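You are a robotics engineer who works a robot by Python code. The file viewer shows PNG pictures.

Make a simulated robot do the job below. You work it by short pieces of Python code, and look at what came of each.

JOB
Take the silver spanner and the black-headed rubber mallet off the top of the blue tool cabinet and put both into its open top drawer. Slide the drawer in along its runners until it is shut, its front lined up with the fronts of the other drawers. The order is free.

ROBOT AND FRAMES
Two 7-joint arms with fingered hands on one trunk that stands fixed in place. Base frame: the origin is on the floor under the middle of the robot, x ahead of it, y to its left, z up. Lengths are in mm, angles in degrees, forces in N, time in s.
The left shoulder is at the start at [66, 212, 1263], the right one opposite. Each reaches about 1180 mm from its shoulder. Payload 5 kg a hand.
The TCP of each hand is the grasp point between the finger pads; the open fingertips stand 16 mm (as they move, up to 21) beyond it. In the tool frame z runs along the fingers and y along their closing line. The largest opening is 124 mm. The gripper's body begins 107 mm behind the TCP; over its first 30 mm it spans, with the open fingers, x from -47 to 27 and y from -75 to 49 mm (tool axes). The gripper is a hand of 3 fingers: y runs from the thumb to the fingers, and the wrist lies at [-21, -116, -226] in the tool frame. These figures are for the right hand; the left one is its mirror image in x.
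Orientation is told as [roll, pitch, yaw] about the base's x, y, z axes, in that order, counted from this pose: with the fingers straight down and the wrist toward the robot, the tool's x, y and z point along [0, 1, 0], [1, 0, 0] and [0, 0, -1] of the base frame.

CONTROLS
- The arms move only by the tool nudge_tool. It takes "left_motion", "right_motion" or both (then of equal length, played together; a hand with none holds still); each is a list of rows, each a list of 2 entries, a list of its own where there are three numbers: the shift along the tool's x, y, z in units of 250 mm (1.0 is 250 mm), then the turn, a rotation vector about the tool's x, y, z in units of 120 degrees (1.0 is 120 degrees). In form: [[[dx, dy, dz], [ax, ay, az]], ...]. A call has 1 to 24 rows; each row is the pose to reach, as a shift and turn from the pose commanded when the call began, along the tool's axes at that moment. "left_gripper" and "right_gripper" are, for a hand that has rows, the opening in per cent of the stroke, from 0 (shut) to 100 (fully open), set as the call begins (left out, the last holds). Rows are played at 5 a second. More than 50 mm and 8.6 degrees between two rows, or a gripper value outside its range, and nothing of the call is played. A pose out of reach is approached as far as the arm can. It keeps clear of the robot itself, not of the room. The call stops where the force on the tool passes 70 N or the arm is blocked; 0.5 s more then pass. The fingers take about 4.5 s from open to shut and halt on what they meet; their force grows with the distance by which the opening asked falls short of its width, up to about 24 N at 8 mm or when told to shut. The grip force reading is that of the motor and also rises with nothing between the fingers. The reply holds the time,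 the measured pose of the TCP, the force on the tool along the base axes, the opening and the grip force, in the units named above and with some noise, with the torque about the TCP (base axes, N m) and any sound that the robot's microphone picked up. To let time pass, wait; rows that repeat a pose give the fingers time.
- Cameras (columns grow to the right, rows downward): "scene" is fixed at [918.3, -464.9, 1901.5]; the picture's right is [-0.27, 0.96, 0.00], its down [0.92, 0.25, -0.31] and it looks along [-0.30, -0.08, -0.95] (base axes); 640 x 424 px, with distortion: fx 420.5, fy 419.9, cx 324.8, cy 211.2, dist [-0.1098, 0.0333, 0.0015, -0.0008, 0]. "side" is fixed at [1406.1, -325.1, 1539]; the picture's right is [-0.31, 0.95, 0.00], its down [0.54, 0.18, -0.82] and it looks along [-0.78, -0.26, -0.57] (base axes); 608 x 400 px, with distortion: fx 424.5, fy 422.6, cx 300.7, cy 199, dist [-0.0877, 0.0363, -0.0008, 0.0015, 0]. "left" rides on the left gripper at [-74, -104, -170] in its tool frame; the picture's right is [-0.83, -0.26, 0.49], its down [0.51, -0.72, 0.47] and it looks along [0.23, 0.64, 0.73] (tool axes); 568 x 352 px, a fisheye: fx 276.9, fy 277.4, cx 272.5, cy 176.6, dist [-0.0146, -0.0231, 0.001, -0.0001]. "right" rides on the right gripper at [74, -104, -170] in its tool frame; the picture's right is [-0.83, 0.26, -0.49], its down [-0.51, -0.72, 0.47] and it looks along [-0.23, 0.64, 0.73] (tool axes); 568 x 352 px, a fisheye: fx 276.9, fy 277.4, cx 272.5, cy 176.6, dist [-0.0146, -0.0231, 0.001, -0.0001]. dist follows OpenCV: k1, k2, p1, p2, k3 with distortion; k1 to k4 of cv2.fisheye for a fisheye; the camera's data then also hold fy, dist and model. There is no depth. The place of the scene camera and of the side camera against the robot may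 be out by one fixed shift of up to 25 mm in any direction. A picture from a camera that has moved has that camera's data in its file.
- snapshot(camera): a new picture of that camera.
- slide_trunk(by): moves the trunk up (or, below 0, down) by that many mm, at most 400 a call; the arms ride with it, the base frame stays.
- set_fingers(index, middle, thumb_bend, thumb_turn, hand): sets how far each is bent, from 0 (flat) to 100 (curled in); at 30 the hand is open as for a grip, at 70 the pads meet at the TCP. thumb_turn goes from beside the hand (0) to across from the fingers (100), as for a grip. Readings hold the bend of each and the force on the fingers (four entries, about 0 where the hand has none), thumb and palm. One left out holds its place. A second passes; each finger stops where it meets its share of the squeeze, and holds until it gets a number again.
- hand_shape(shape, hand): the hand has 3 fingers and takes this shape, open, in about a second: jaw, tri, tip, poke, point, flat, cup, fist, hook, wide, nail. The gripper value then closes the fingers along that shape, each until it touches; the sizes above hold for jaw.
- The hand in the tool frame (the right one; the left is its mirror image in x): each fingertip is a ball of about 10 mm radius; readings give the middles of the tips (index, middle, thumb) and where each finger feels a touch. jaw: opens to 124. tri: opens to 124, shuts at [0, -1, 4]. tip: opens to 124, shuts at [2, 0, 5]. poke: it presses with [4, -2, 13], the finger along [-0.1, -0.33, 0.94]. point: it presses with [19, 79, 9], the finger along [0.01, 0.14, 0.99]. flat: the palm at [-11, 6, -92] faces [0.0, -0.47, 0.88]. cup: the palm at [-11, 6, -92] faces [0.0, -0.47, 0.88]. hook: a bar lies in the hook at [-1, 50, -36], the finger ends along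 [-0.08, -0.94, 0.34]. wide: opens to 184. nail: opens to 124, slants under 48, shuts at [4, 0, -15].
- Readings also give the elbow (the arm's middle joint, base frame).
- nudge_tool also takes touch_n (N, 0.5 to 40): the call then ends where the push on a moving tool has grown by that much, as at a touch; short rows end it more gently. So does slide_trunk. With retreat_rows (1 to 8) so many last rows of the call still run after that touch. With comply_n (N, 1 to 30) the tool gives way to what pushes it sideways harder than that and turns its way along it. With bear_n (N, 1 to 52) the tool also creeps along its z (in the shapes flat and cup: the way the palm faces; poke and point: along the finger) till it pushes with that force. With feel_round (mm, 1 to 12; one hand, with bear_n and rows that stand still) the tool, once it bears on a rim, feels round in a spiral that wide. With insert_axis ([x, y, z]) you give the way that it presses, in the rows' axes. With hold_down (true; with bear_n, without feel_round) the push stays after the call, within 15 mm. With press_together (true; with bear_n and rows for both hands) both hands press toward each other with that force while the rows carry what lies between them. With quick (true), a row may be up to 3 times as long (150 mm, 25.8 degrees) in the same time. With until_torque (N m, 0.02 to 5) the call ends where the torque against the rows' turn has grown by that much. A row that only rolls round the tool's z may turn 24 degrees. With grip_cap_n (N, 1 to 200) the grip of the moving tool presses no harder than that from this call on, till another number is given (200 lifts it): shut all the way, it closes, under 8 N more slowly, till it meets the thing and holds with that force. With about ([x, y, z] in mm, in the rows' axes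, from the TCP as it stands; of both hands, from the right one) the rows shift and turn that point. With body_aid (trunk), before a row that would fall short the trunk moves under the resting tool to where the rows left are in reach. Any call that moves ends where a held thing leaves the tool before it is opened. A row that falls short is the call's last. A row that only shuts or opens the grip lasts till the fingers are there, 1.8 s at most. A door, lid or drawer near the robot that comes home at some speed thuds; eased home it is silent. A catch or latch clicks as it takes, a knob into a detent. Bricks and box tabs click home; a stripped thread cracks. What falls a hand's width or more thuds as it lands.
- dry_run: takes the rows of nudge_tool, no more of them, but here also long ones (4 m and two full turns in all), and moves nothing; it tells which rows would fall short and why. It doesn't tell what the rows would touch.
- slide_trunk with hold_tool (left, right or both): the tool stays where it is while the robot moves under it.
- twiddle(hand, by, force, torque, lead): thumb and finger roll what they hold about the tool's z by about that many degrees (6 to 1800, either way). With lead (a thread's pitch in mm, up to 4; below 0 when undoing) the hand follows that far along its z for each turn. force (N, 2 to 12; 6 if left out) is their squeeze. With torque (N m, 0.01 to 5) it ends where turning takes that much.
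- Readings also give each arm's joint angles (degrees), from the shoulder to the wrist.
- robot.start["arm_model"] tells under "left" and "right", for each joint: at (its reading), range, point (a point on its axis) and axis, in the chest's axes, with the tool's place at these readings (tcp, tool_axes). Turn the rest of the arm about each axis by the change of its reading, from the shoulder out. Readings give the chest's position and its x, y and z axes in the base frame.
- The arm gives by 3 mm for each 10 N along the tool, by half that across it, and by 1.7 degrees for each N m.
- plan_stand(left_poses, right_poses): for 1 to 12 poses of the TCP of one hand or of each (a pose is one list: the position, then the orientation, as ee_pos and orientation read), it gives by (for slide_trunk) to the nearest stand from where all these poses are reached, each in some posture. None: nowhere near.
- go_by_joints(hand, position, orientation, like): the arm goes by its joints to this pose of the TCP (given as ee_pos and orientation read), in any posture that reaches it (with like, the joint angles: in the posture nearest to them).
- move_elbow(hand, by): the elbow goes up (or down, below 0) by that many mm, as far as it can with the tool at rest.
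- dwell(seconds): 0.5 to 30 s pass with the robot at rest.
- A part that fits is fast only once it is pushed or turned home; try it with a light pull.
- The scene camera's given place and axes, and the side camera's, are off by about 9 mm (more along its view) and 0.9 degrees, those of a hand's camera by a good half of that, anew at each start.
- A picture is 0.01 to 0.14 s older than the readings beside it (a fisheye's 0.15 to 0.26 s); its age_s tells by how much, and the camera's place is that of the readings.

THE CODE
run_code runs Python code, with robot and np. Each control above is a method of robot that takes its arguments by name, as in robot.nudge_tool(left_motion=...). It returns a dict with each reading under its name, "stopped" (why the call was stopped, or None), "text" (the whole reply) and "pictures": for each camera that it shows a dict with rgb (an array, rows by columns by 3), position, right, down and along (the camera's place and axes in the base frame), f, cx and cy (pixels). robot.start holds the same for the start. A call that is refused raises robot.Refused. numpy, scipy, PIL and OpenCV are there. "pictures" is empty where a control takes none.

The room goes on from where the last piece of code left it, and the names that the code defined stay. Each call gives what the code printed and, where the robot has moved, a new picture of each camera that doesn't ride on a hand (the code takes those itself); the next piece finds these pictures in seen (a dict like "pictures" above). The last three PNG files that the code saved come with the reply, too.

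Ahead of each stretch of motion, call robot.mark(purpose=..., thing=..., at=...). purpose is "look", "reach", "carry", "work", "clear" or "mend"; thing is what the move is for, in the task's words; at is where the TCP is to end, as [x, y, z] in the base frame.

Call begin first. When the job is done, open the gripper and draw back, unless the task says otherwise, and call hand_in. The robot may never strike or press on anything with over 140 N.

Request:
begin()

```text
The code runs in /workdir/runs/start0.
clock: 0.0
left_ee_pos: [681.5, -102.7, 1175.1]
left_orientation: [0.0, 0.0, 0.0]
left_force: [0.1, 1.0, 0.3]
left_ft_torque: [0.02, 0.01, -0.02]
left_grip_width: 123.4
left_finger_force: 0.0
left_shape: jaw
left_bend: [30.0, 30.0, 30.0, 97.0]
left_finger forces: [0.0, 0.0, 0.0, 0.0, 0.0, 0.0]
left_fingertips: [[-9.2, 70.9, 3.9], [15.9, 71.1, 5.0], [-0.3, -71.3, 1.8]]
left_joint angles: [104.8, 15.4, -61.0, 108.5, 48.0, -112.1, 72.5]
left_elbow: [530.9, 308.7, 1196.3]
right_ee_pos: [425.4, -485.4, 1183.2]
right_orientation: [0.0, 0.1, 0.1]
right_force: [-0.4, 0.3, 0.2]
right_ft_torque: [0.03, 0.0, 0.01]
right_grip_width: 123.6
right_finger_force: 0.0
right_shape: jaw
right_bend: [30.0, 30.0, 30.0, 97.0]
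right_finger forces: [0.1, 0.0, 0.0, 0.1, 0.1, 0.0]
right_fingertips: [[9.0, 71.6, 3.4], [-16.3, 71.9, 5.0], [0.4, -71.2, 2.0]]
right_joint angles: [4.4, 66.6, 61.2, 136.4, 82.4, -99.8, 25.5]
right_elbow: [25.2, -662.1, 1105.7]
trunk travel left (down, up): [-456.0, 108.0]
chest position: [48.6, -0.6, 1272.3]
chest axes: [[0.9057, 0.0, -0.4239], [0.0, 1.0, 0.0], [0.4239, 0.0, 0.9057]]
at 0 s; pictures: scene, side
```

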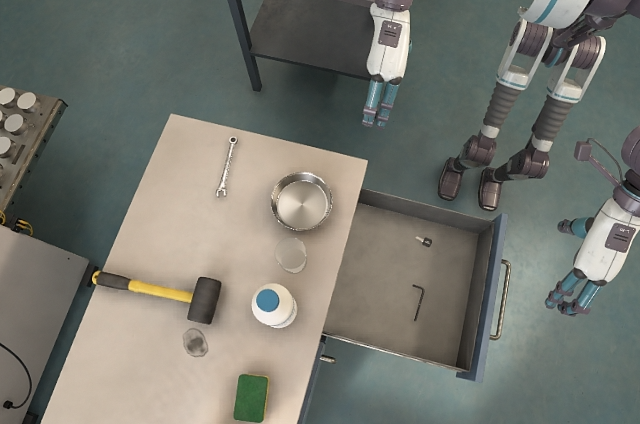

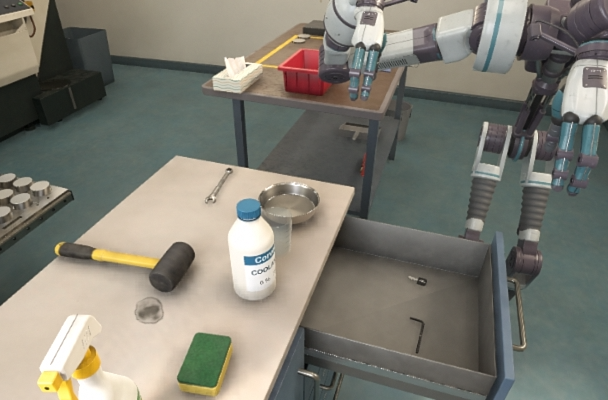

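```python
from PIL import Image
import cv2, json
S=robot.start
print(S.keys())
for k,v in S['pictures'].items():
    print(k,{a:(b if a!='rgb' else b.shape) for a,b in v.items()})
print(json.dumps(S['arm_model'],default=lambda o:np.array(o).tolist()))
def save(p,name,scale=2,box=None):
    im=Image.fromarray(np.asarray(p['rgb']).astype(np.uint8))
    if box: im=im.crop(box)
    im=im.resize((int(im.width*scale),int(im.height*scale)),Image.BICUBIC); im.save(name)
save(S['pictures']['scene'],'scene.png',2.5)
save(S['pictures']['side'],'side.png',2.5)
```

```text
dict_keys(['stopped', 'text', 'clock', 'left_ee_pos', 'left_orientation', 'left_force', 'left_ft_torque', 'left_grip_width', 'left_finger_force', 'left_shape', 'left_bend', 'left_finger forces', 'left_fingertips', 'left_joint angles', 'left_elbow', 'right_ee_pos', 'right_orientation', 'right_force', 'right_ft_torque', 'right_grip_width', 'right_finger_force', 'right_shape', 'right_bend', 'right_finger forces', 'right_fingertips', 'right_joint angles', 'right_elbow', 'trunk travel left (down, up)', 'chest position', 'chest axes', 'pictures', 'arm_model'])
scene {'position': array([ 918.3, -464.9, 1901.5]), 'right': array([-0.2663,  0.9639,  0.    ]), 'down': array([ 0.9156,  0.253 , -0.3124]), 'along': array([-0.3011, -0.0832, -0.95  ]), 'f': 420.5, 'cx': 324.8, 'cy': 211.2, 'fy': 419.9, 'dist': array([-0.1098,  0.0333,  0.0015, -0.0008,  0.    ]), 'model': 'radial', 'age_s': 0.022, 'rgb': (424, 640, 3)}
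right {'position': array([ 320.9, -411.7, 1353.3]), 'right': array([ 0.262 , -0.8295,  0.4931]), 'down': array([-0.7213, -0.5078, -0.4711]), 'along': array([ 0.6411, -0.2323, -0.7314]), 'f': 276.9, 'cx': 272.5, 'cy': 176.6, 'fy': 277.4, 'dist': array([-0.0146, -0.0231,  0.001 , -0.0001]), 'model': 'fisheye', 'age_s': 0.195, 'rgb': (352, 568, 3)}
left {'position': array([ 579.7, -177.5, 1347.3]), 'right': array([-0.2625, -0.8304, -0.4914]), 'down': array([-0.7221,  0.5068, -0.4709]), 'along': array([ 0.6401,  0.2312, -0.7327]), 'f': 276.9, 'cx': 272.5, 'cy': 176.6, 'fy': 277.4, 'dist': array([-0.0146, -0.0231,  0.001 , -0.0001]), 'model': 'fisheye', 'age_s': 0.203, 'rgb': (352, 568, 3)}
side {'position': array([1406.1, -325.1, 1539. ]), 'right': array([-0.3127,  0.9498,  0.    ]), 'down': array([ 0.5398,  0.1777, -0.8228]), 'along': array([-0.7816, -0.2573, -0.5683]), 'f': 424.5, 'cx': 300.7, 'cy': 199.0, 'fy': 422.6, 'dist': array([-0.0877,  0.0363, -0.0008,  0.0015,  0.    ]), 'model': 'radial', 'age_s': 0.034, 'rgb': (400, 608, 3)}
{"left": {"at": [104.8, 15.44, -60.98, 108.53, 47.96, -112.06, 72.47], "range": [[-66.0, 170.0], [-23.0, 147.0], [-147.0, 147.0], [2.0, 144.0], [-164.0, 164.0], [-115.0, 115.0], [-172.0, 172.0]], "point": [[20.0, 127.9, 0.0], [20.0, 211.7, 0.0], [153.7, 249.9, 35.3], [469.4, 308.8, 136.8], [474.0, 183.4, 211.0], [413.9, -82.0, 337.9], [462.5, -82.0, 312.2]], "axis": [[0.0, -1.0, 0.0], [-0.2555, 0.0, 0.9668], [-0.9319, -0.2663, -0.2463], [0.3483, -0.4676, -0.8124], [0.2003, 0.8838, -0.4229], [-0.4468, -0.3017, -0.8422], [-0.8833, -0.0005, 0.4688]], "slides": [false, false, false, false, false, false, false], "tcp": [614.3, -103.2, 182.7], "tool_axes": [[-0.0007, 1.0, -0.0003], [0.906, 0.0008, 0.4233], [0.4233, 0.0, -0.906]]}, "right": {"at":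 [4.39, 66.61, 61.22, 136.37, 82.44, -99.75, 25.48], "range": [[-66.0, 170.0], [-23.0, 147.0], [-147.0, 147.0], [2.0, 144.0], [-164.0, 164.0], [-115.0, 115.0], [-172.0, 172.0]], "point": [[20.0, -128.0, 0.0], [20.0, -211.7, 0.0], [24.4, -343.5, -56.8], [49.6, -663.3, -159.3], [98.9, -635.2, -25.0], [179.0, -507.8, 234.9], [227.6, -507.8, 209.1]], "axis": [[0.0, -1.0, 0.0], [-0.9971, 0.0, -0.0766], [0.0304, -0.9178, -0.3959], [-0.9077, -0.1912, 0.3735], [0.2667, 0.4242, 0.8654], [0.2017, -0.9026, 0.3803], [0.8836, 0.0002, -0.4682]], "slides": [false, false, false, false, false, false, false], "tcp": [379.4, -486.4, 79.7], "tool_axes": [[-0.0003, 1.0, -0.0001], [0.9057, 0.0003, 0.4239], [0.4239, 0.0, -0.9057]]}}
at 0 s; pictures: scene.png, side.png
```

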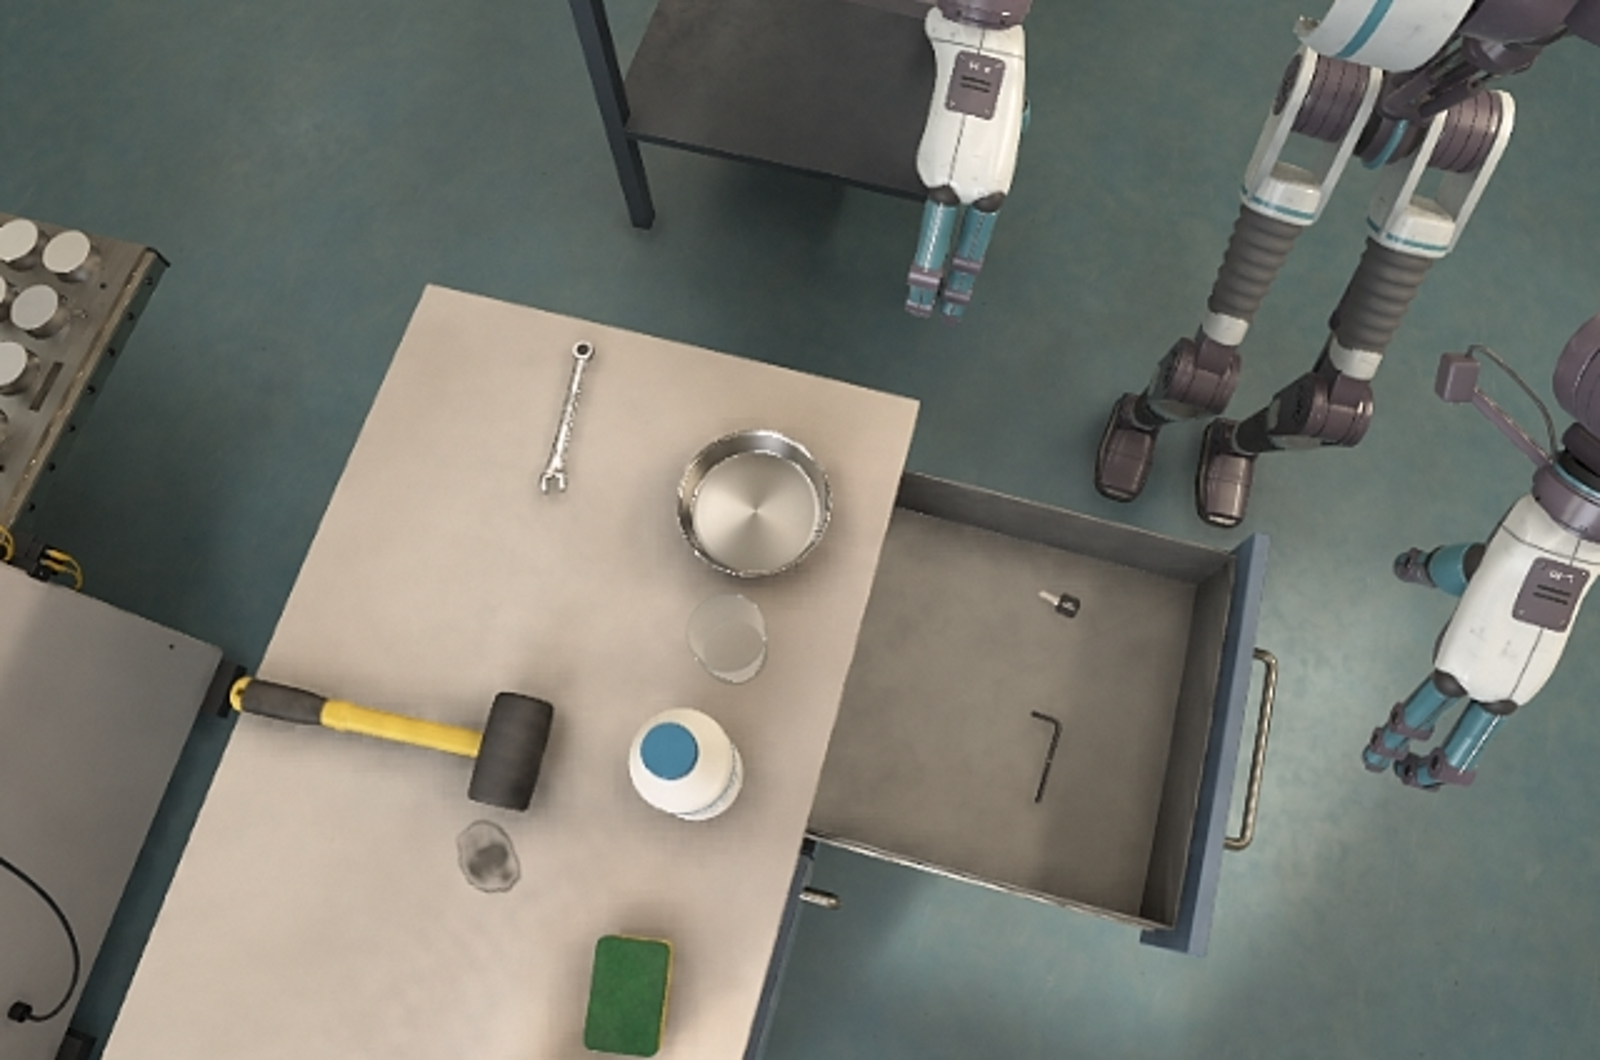

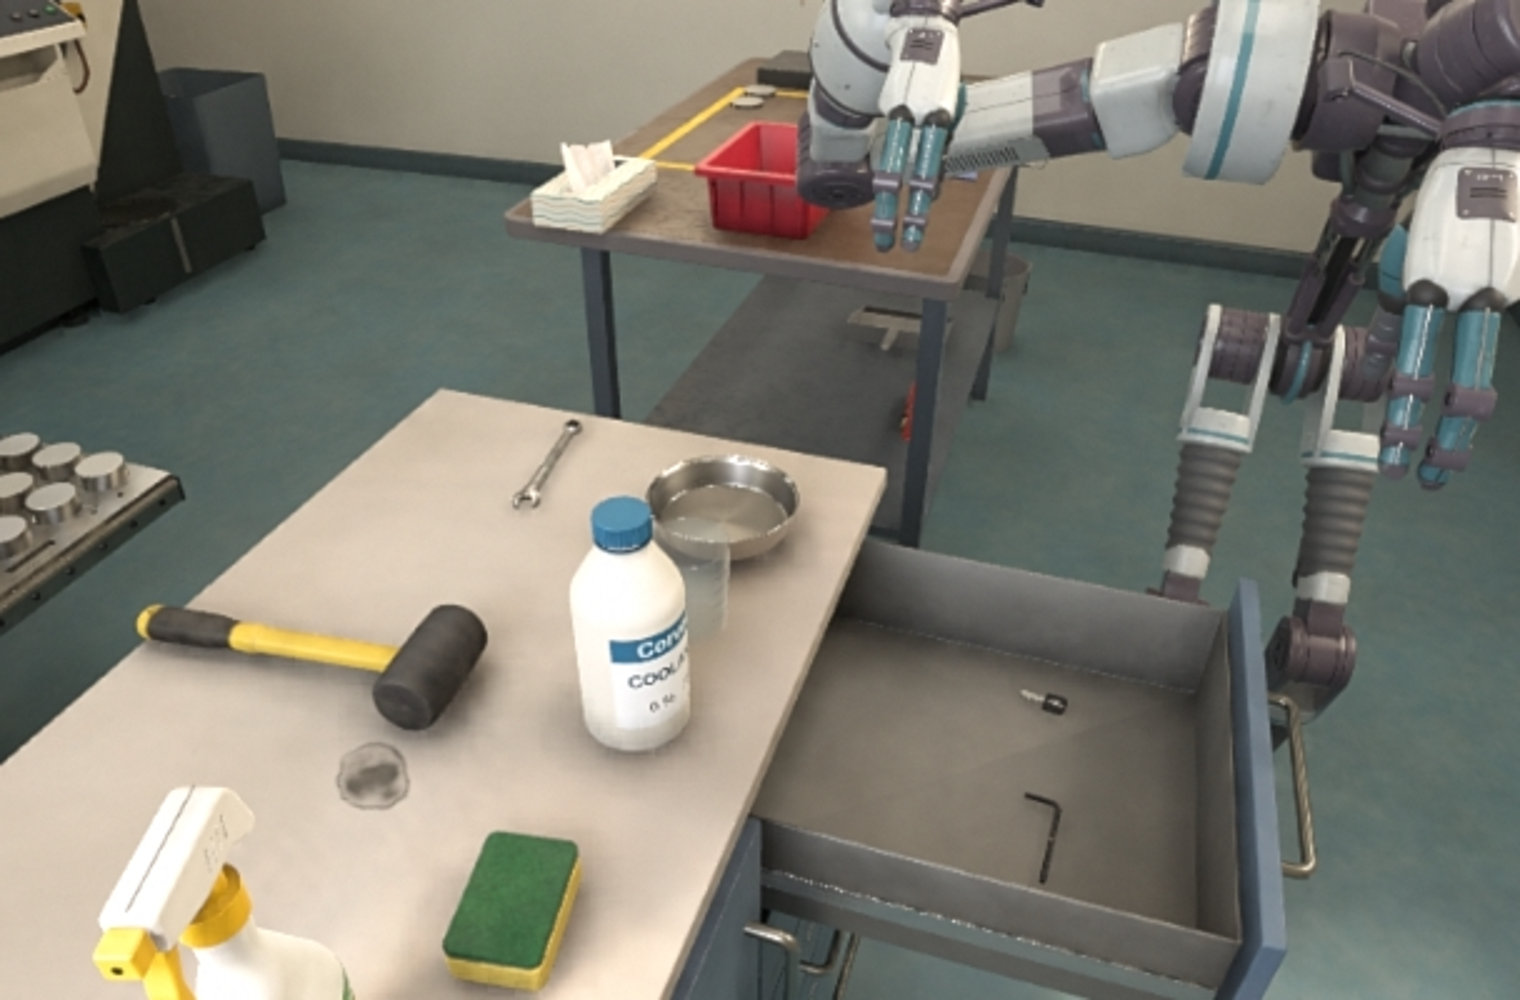

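```python
save(S['pictures']['left'],'left.png',2.5)
save(S['pictures']['right'],'right.png',2.5)
```

```text
at 0 s; pictures: left.png, right.png
```

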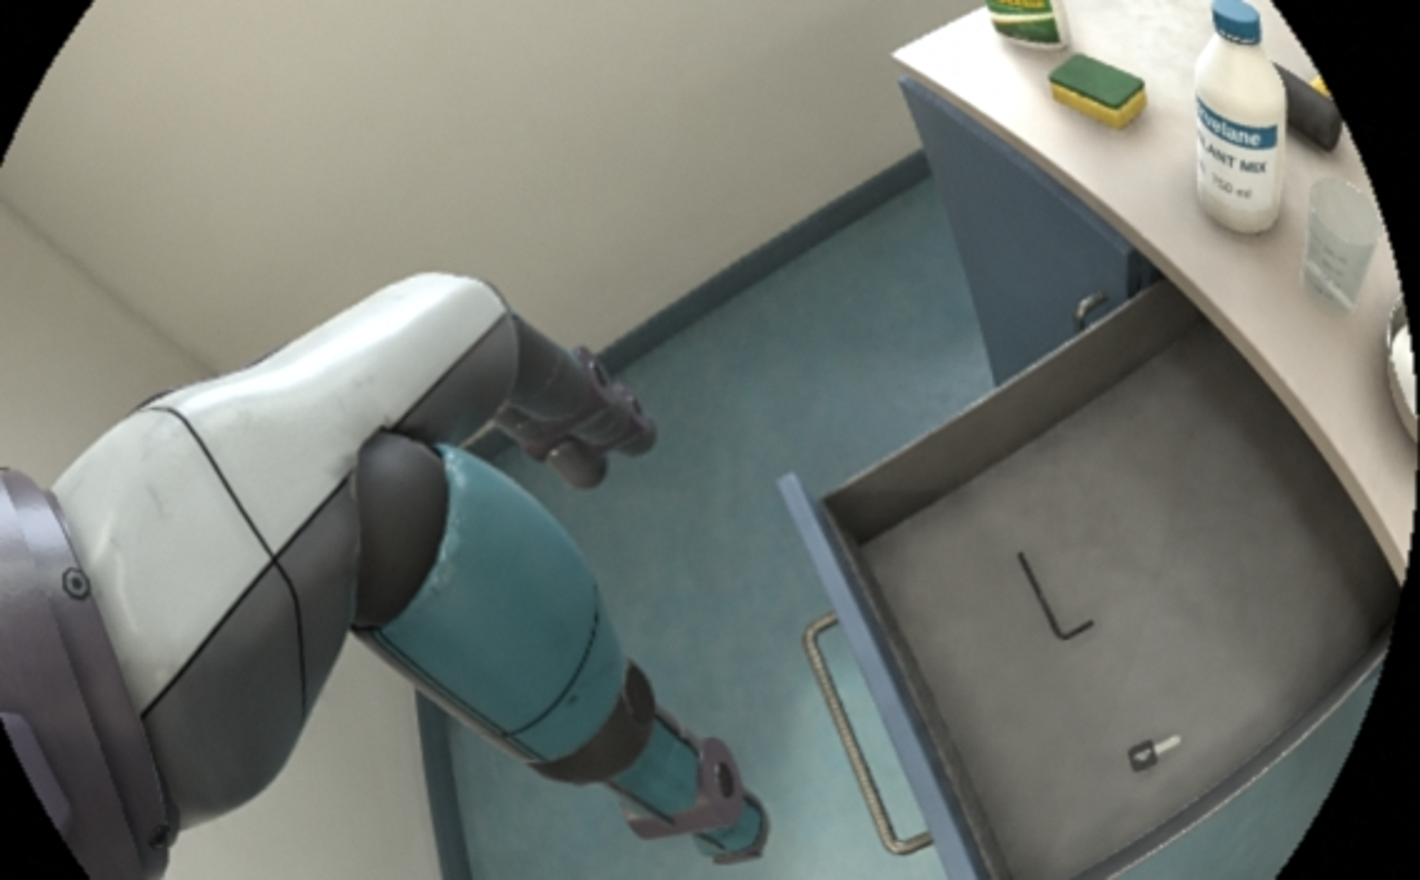

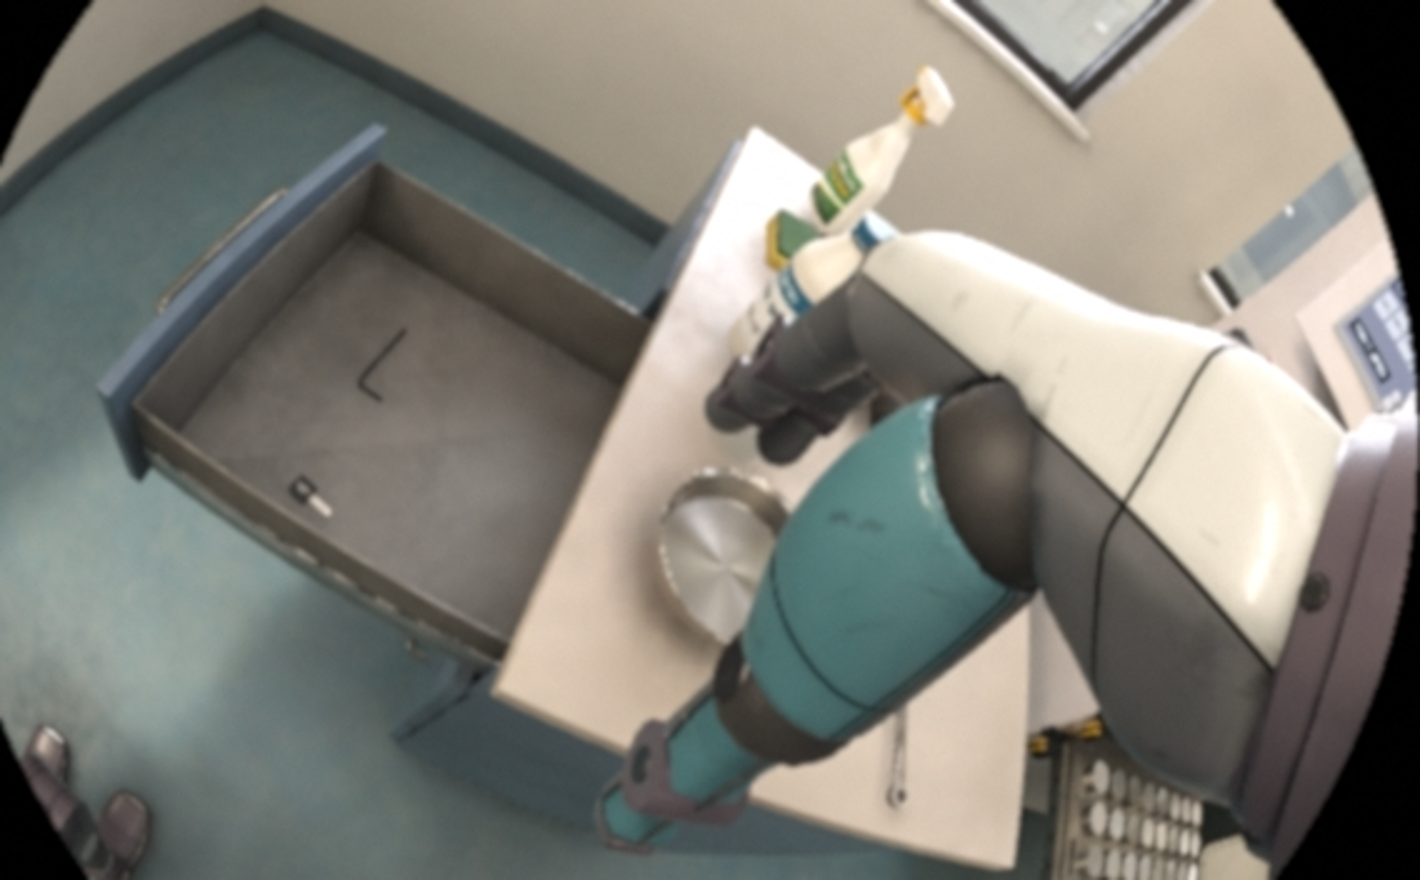

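```python
from scipy.spatial.transform import Rotation as Rot
from scipy.optimize import least_squares
from PIL import ImageDraw
P0=S['pictures']
def Kof(c): return np.array([[c['f'],0,c['cx']],[0,c['fy'],c['cy']],[0,0,1.]])
def Rof(c): return np.array([c['right'],c['down'],c['along']]).T
def ray(c,uv):
    p=np.array(uv,float).reshape(1,1,2)
    if c['model']=='fisheye':
        n=cv2.fisheye.undistortPoints(p,Kof(c),np.array(c['dist'],float))
    else:
        n=cv2.undistortPointsIter(p,Kof(c),np.array(c['dist'],float),None,None,(3,100,1e-10))
    d=Rof(c)@np.array([n[0,0,0],n[0,0,1],1.]); return np.array(c['position'],float),d/np.linalg.norm(d)
def proj(c,X):
    X=np.atleast_2d(np.array(X,float)); q=(X-c['position'])@Rof(c)
    d=c['dist']
    if c['model']=='fisheye':
        r=np.hypot(q[:,0],q[:,1]); th=np.arctan2(r,q[:,2]); td=th*(1+d[0]*th**2+d[1]*th**4+d[2]*th**6+d[3]*th**8)
        x=q[:,0]/np.maximum(r,1e-9)*td; y=q[:,1]/np.maximum(r,1e-9)*td
    else:
        a=q[:,0]/q[:,2]; b=q[:,1]/q[:,2]; r2=a*a+b*b; k=1+d[0]*r2+d[1]*r2**2+d[4]*r2**3
        x=a*k+2*d[2]*a*b+d[3]*(r2+2*a*a); y=b*k+d[2]*(r2+2*b*b)+2*d[3]*a*b
    return np.c_[c['f']*x+c['cx'],c['fy']*y+c['cy']]
def tri(obs):
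    A=np.zeros((3,3));b=np.zeros(3)
    for c,uv in obs:
        o,d=ray(c,uv); M=np.eye(3)-np.outer(d,d); A+=M;b+=M@o
    X=np.linalg.solve(A,b)
    return X,[np.round(proj(c,X)[0]-uv,1) for c,uv in obs]
def onz(c,uv,z):
    o,d=ray(c,uv); return o+d*(z-o[2])/d[2]
def crop(p,box,scale,name=None,pts=None,step=10):
    im=Image.fromarray(np.asarray(p['rgb']).astype(np.uint8)).crop(box)
    im=im.resize((int(im.width*scale),int(im.height*scale)),Image.BICUBIC)
    dr=ImageDraw.Draw(im)
    for u in range((box[0]+step-1)//step*step,box[2],step):
        x=(u-box[0]+.5)*scale; dr.line([(x,0),(x,8)],fill=(255,0,0)); dr.text((x+2,8),str(u),fill=(255,0,0))
        for v in range((box[1]+step-1)//step*step,box[3],step):
            y=(v-box[1]+.5)*scale; dr.ellipse([x-1,y-1,x+1,y+1],fill=(255,0,0))
    for v in range((box[1]+step-1)//step*step,box[3],step):
        y=(v-box[1]+.5)*scale; dr.line([(0,y),(8,y)],fill=(255,0,0)); dr.text((10,y-5),str(v),fill=(255,0,0))
    if pts is not None:
        for u,v in pts:
            x=(u-box[0]+.5)*scale;y=(v-box[1]+.5)*scale; dr.ellipse([x-3,y-3,x+3,y+3],outline=(0,255,0))
    if name: im.save(name)
    return im
def q(x,y): return np.array([x/2.5-.5,y/2.5-.5])
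obs={
'topA':{'scene':q(428,284),'side':q(442,389),'right':q(1013,868)},
'topB':{'scene':q(920,402),'side':q(886,468),'right':q(494,690)},
'topC':{'left':q(892,54),'right':q(754,126)},
'ring':{'scene':q(583,350),'side':q(573,427),'right':q(897,797)},
'key':{'scene':q(1067,605),'side':q(1054,704),'right':q(302,489),'left':q(1143,755)},
'hexend':{'scene':q(1037,802),'side':q(1044,882),'right':q(404,330),'left':q(1021,552)},
'hexshort':{'scene':q(1033,713),'side':q(1026,795),'right':q(382,400),'left':q(1092,623)},
'frontfar':{'scene':q(1205,956),'side':q(1285,951),'right':q(378,124),'left':q(779,481)},
'frontnear':{'scene':q(1269,536),'side':q(1256,581),'right':q(98,389)},
'cap':{'scene':q(669,750),'side':q(621,514),'left':q(1238,12)},
'pan':{'scene':q(755,511),'right':q(722,568)},
}
for k,o in obs.items():
    X,r=tri([(P0[c],uv) for c,uv in o.items()]); print(k,X.round(1),r)
```

```text
topA [  445.8 -1037.2   917.7] [array([-1.9, -0.5]), array([1.5, 0.3]), array([-0.3, -0.4])]
topB [ 441.3 -486.9  911.7] [array([-1.9, -0.4]), array([1.3, 0. ]), array([-0.8, -0.7])]
topC [1358.8 -483.3  899.8] [array([-0.3, -2. ]), array([-1.5,  0.8])]
ring [ 482.  -840.8  921. ] [array([-1.7,  0.1]), array([1.5, 0.1]), array([-0.1,  0. ])]
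key [ 564.9 -266.8  737.3] [array([-2. ,  1.2]), array([1.6, 0.2]), array([-1.8, -1.1]), array([2.6, 0.2])]
hexend [ 788.5 -254.1  736.4] [array([-2. ,  0.7]), array([ 1.8, -0.1]), array([-1.3, -0.7]), array([ 1.6, -0.1])]
hexshort [ 695.3 -280.3  736.9] [array([-2.4,  0.8]), array([2. , 0.1]), array([-2.4, -1. ]), array([ 2.4, -0.8])]
frontfar [902.3 -98.5 875.6] [array([-3.3,  0.4]), array([ 2.4, -0.7]), array([-2.1, -0.3]), array([ 0.7, -1.2])]
frontnear [ 475.8 -100.4  875.6] [array([-3. ,  0.3]), array([-0. ,  0.2]), array([-2.7, -1.9])]
cap [ 865.1 -593.3 1104.7] [array([-0.8,  1.1]), array([3.7, 4. ]), array([ 2.7, -2.7])]
pan [ 605.4 -612.2  925.6] [array([-0.6, -0.4]), array([-0.7, -0.5])]
at 0 s; pictures: none, as the robot has not moved
```

```python
R0=np.array([[0,1,0],[1,0,0],[0,0,-1.]]).T
def Rtool(o): return Rot.from_euler('xyz',o,degrees=True).as_matrix()@R0
def eul(R): return Rot.from_matrix(R@R0.T).as_euler('xyz',degrees=True)
def tips(r,h): return np.array(r[h+'_ee_pos'])+np.array(r[h+'_fingertips'])@Rtool(r[h+'_orientation']).T
T=np.r_[tips(S,'left'),tips(S,'right')]
def mosaic(ims,name,cols=2):
    w=max(i.width for i in ims);h=max(i.height for i in ims)
    M=Image.new('RGB',(w*cols,h*((len(ims)+cols-1)//cols)))
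    for k,i in enumerate(ims): M.paste(i,(k%cols*w,k//cols*h))
    M.save(name)
for c in P0: print(c,proj(P0[c],T).round(1).tolist())
mosaic([crop(P0['scene'],(340,70,420,140),9,pts=proj(P0['scene'],T)),crop(P0['scene'],(530,210,610,325),6,pts=proj(P0['scene'],T)),
crop(P0['side'],(320,45,400,115),9,pts=proj(P0['side'],T)),crop(P0['side'],(528,140,608,210),9,pts=proj(P0['side'],T))],'a.png')
mosaic([crop(P0['scene'],(190,125,265,210),10),crop(P0['side'],(185,150,260,220),10)],'b.png')
mosaic([crop(P0['scene'],(80,255,240,340),9),crop(P0['side'],(45,225,205,305),9)],'c.png',1)
```

```text
scene [[543.3, 305.4], [556.5, 309.1], [556.9, 231.3], [376.8, 127.6], [364.0, 125.1], [387.9, 68.1]]
right [[146.6, -34.7], [137.2, -37.6], [86.7, -17.6], [287.8, 163.1], [308.6, 177.6], [249.5, 320.0]]
left [[258.1, 167.3], [237.1, 181.4], [296.1, 324.2], [635.1, 163.4], [635.4, 152.2], [629.9, 253.5]]
side [[553.9, 191.2], [570.4, 194.6], [547.1, 151.3], [363.0, 101.2], [352.0, 100.5], [370.6, 80.3]]
at 0 s; pictures: a.png, b.png, c.png
```

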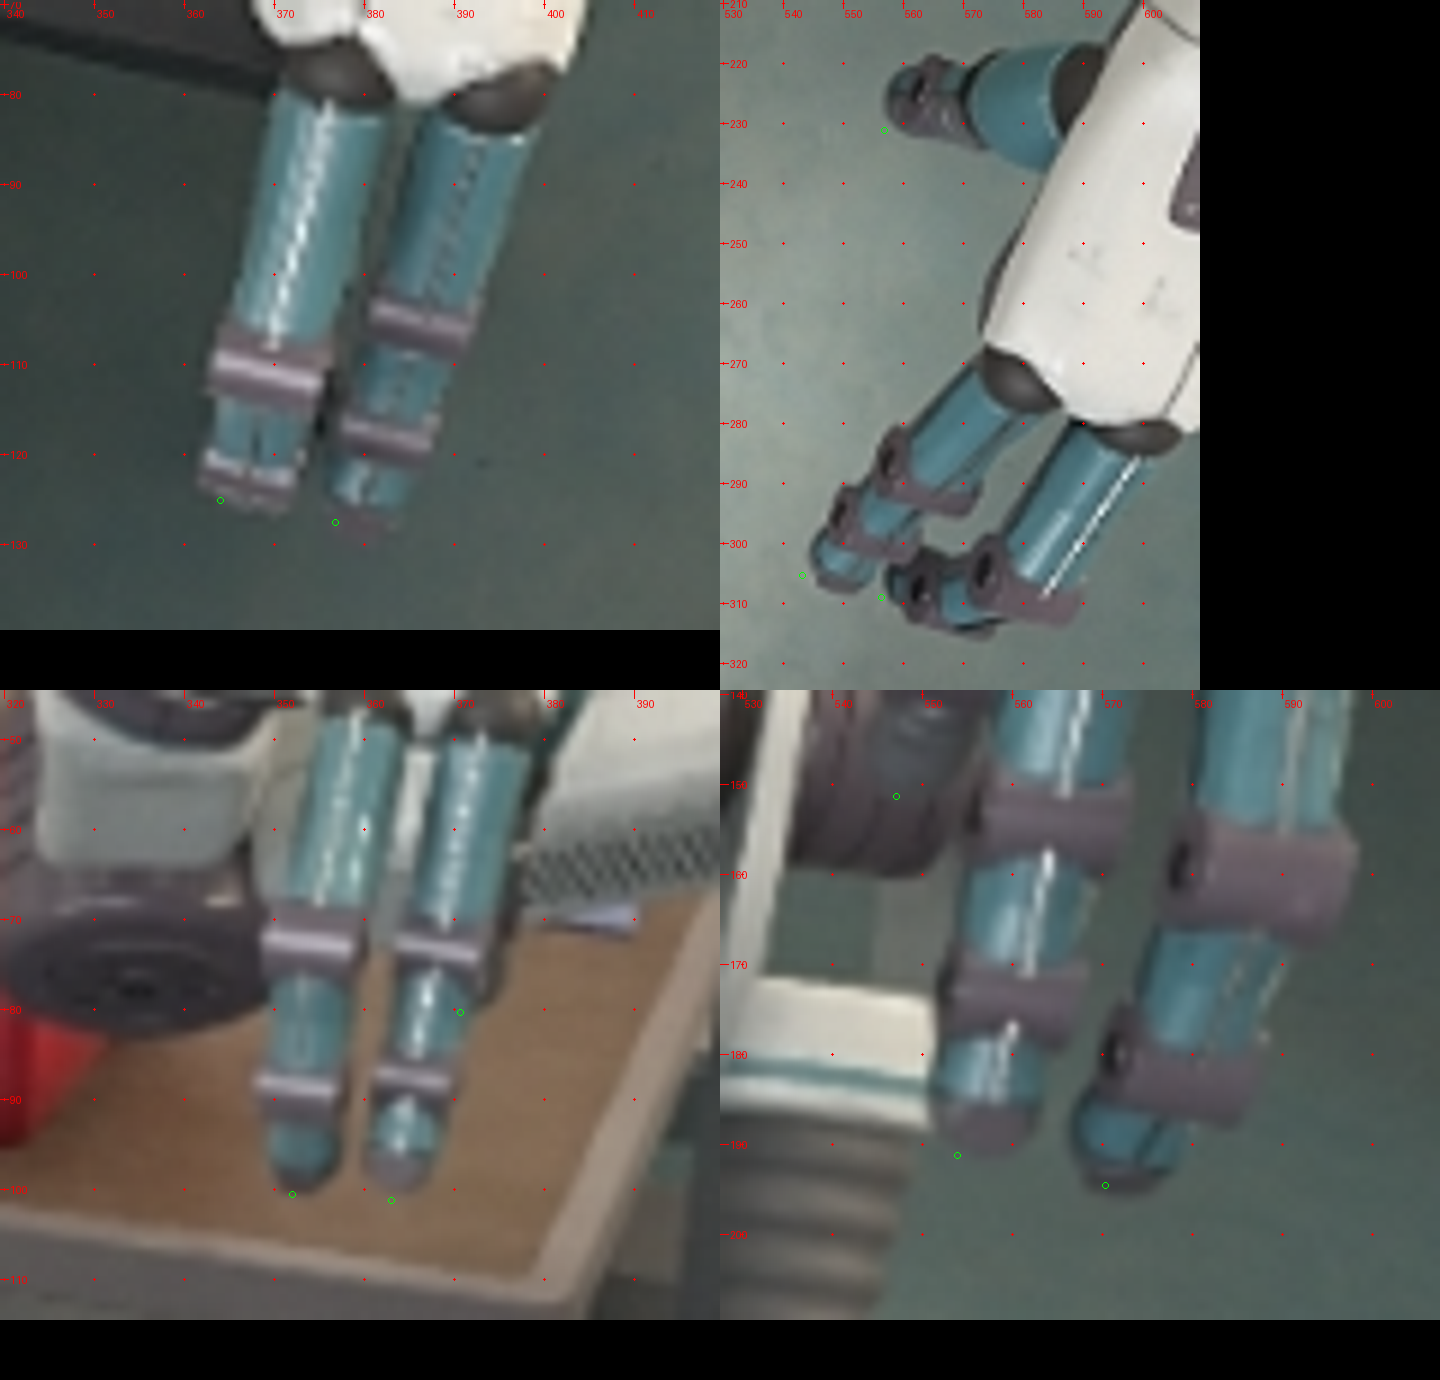

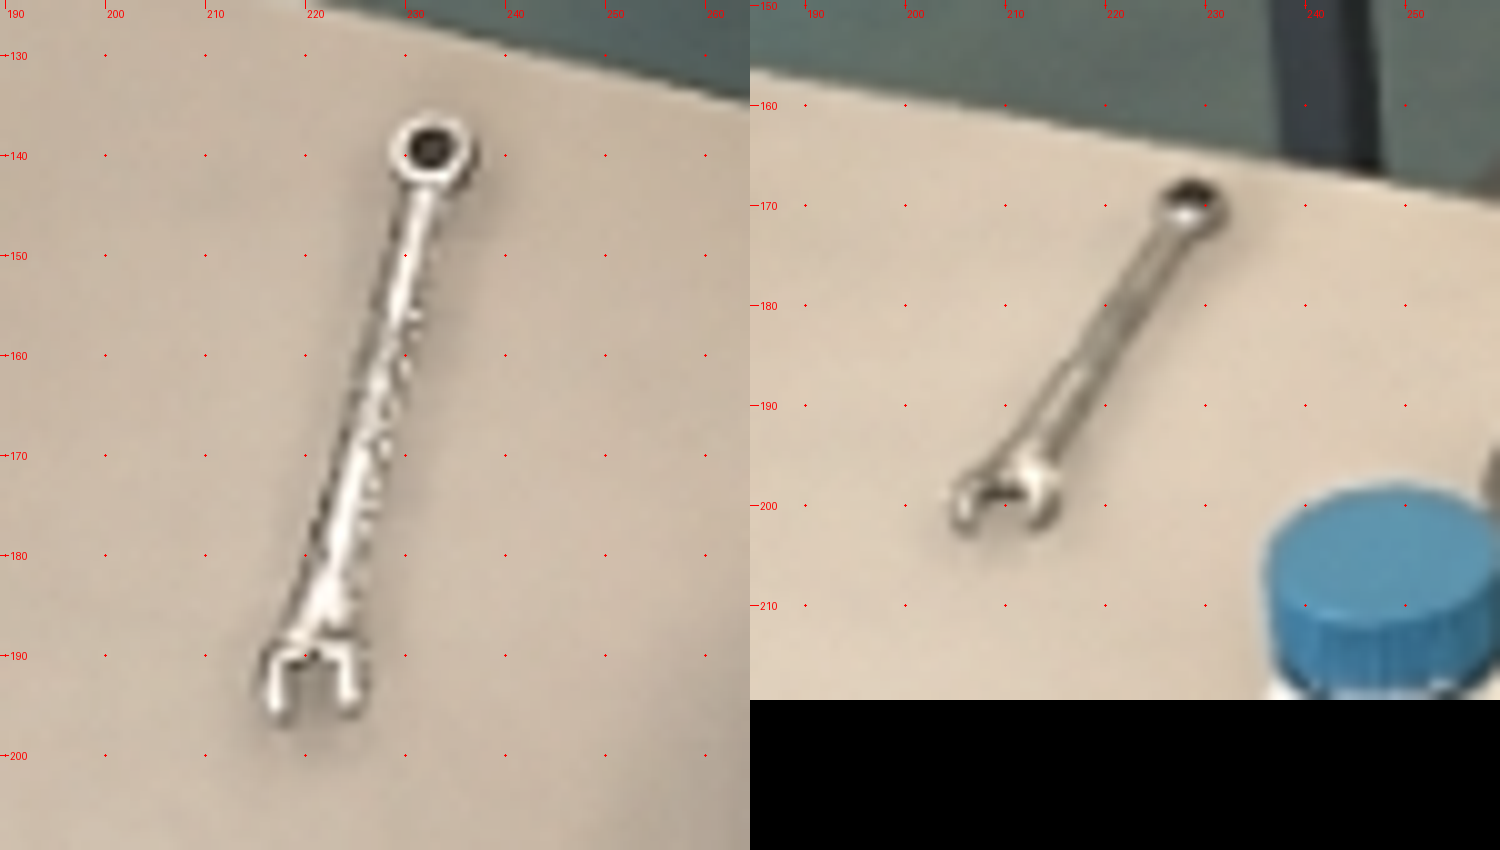

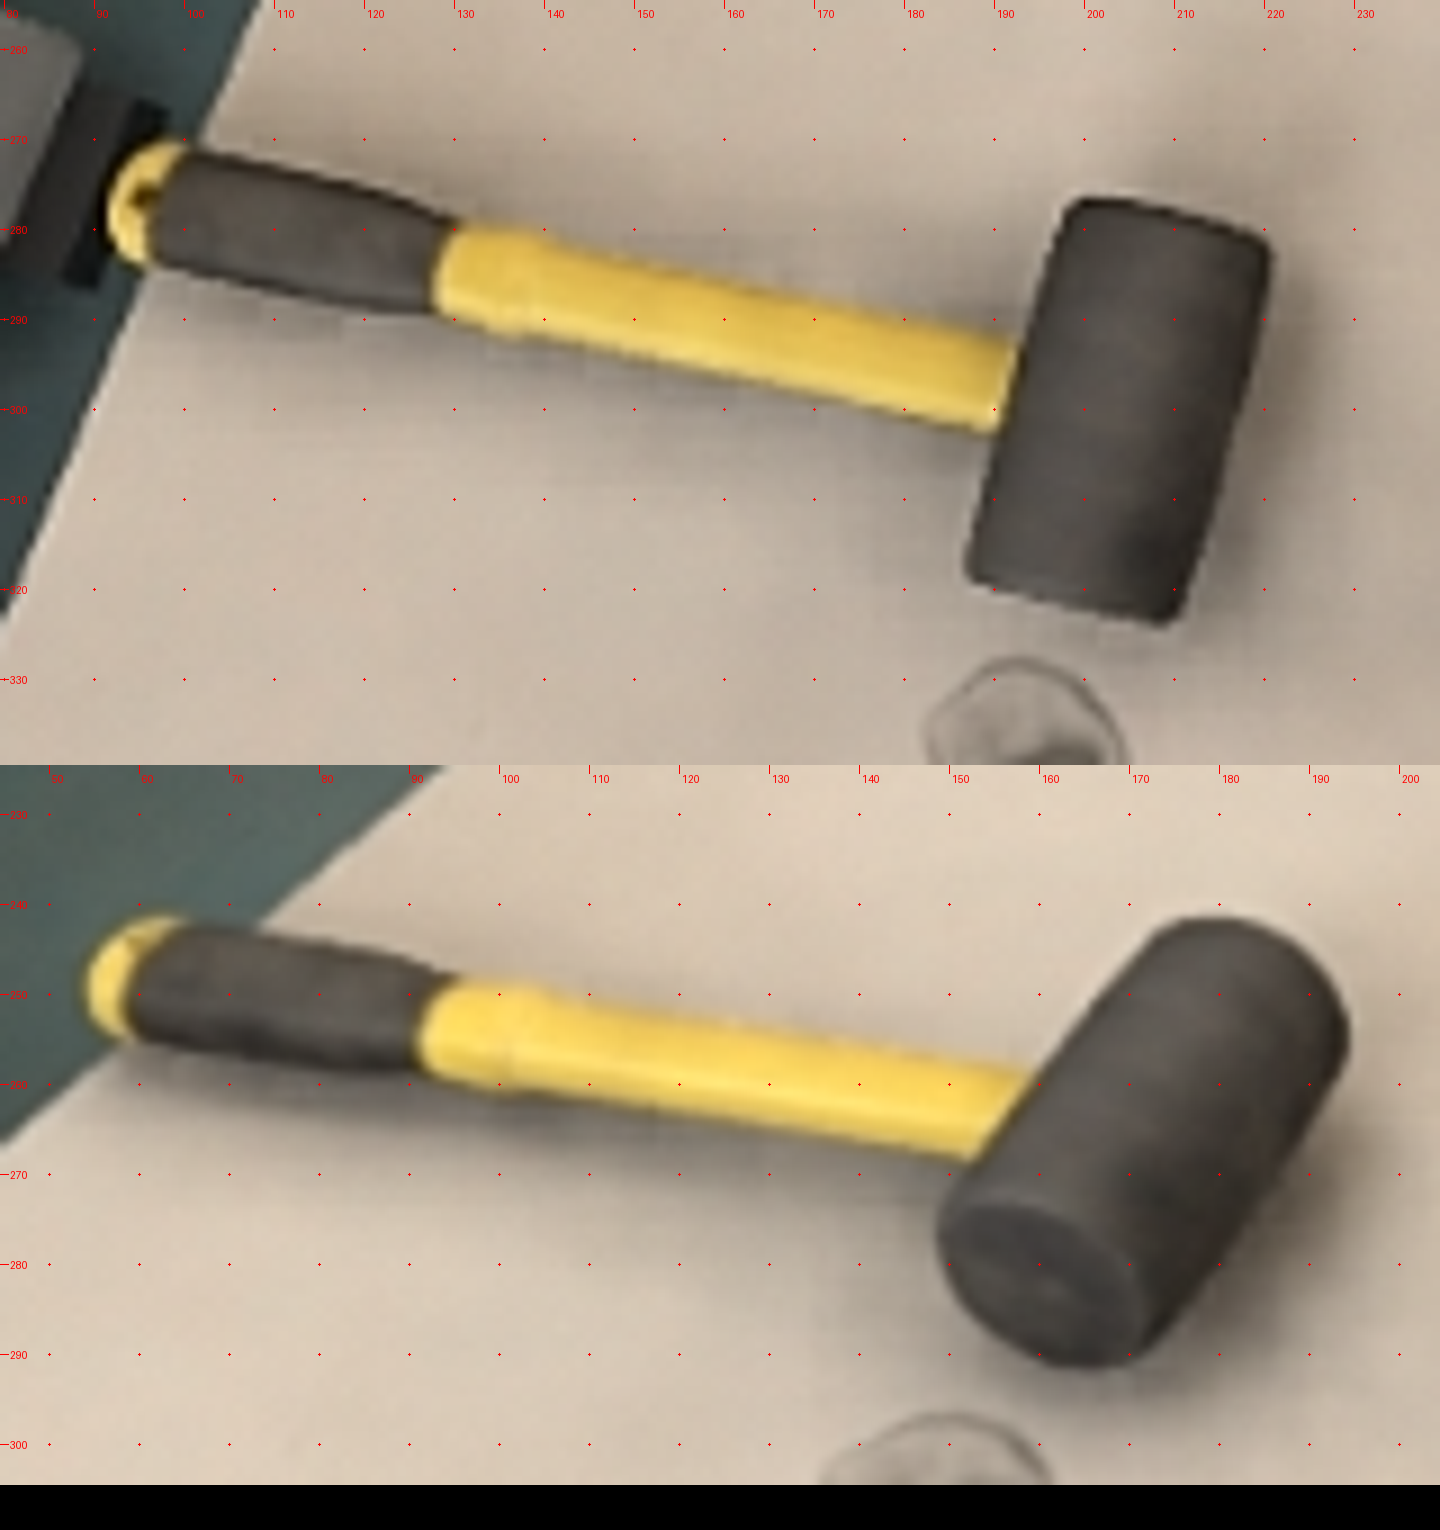

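```python
mosaic([crop(P0['left'],(200,130,280,205),9,pts=proj(P0['left'],T)),crop(P0['left'],(250,282,330,352),9,pts=proj(P0['left'],T)),
crop(P0['right'],(270,125,350,200),9,pts=proj(P0['right'],T)),crop(P0['right'],(225,280,305,352),9,pts=proj(P0['right'],T))],'a.png')
mosaic([crop(P0['scene'],(440,200,530,395),7),crop(P0['side'],(455,215,545,400),7)],'b.png')
mosaic([crop(P0['left'],(300,175,400,352),7),crop(P0['right'],(30,40,170,200),6)],'c.png')
```

```text
at 0 s; pictures: a.png, b.png, c.png
```

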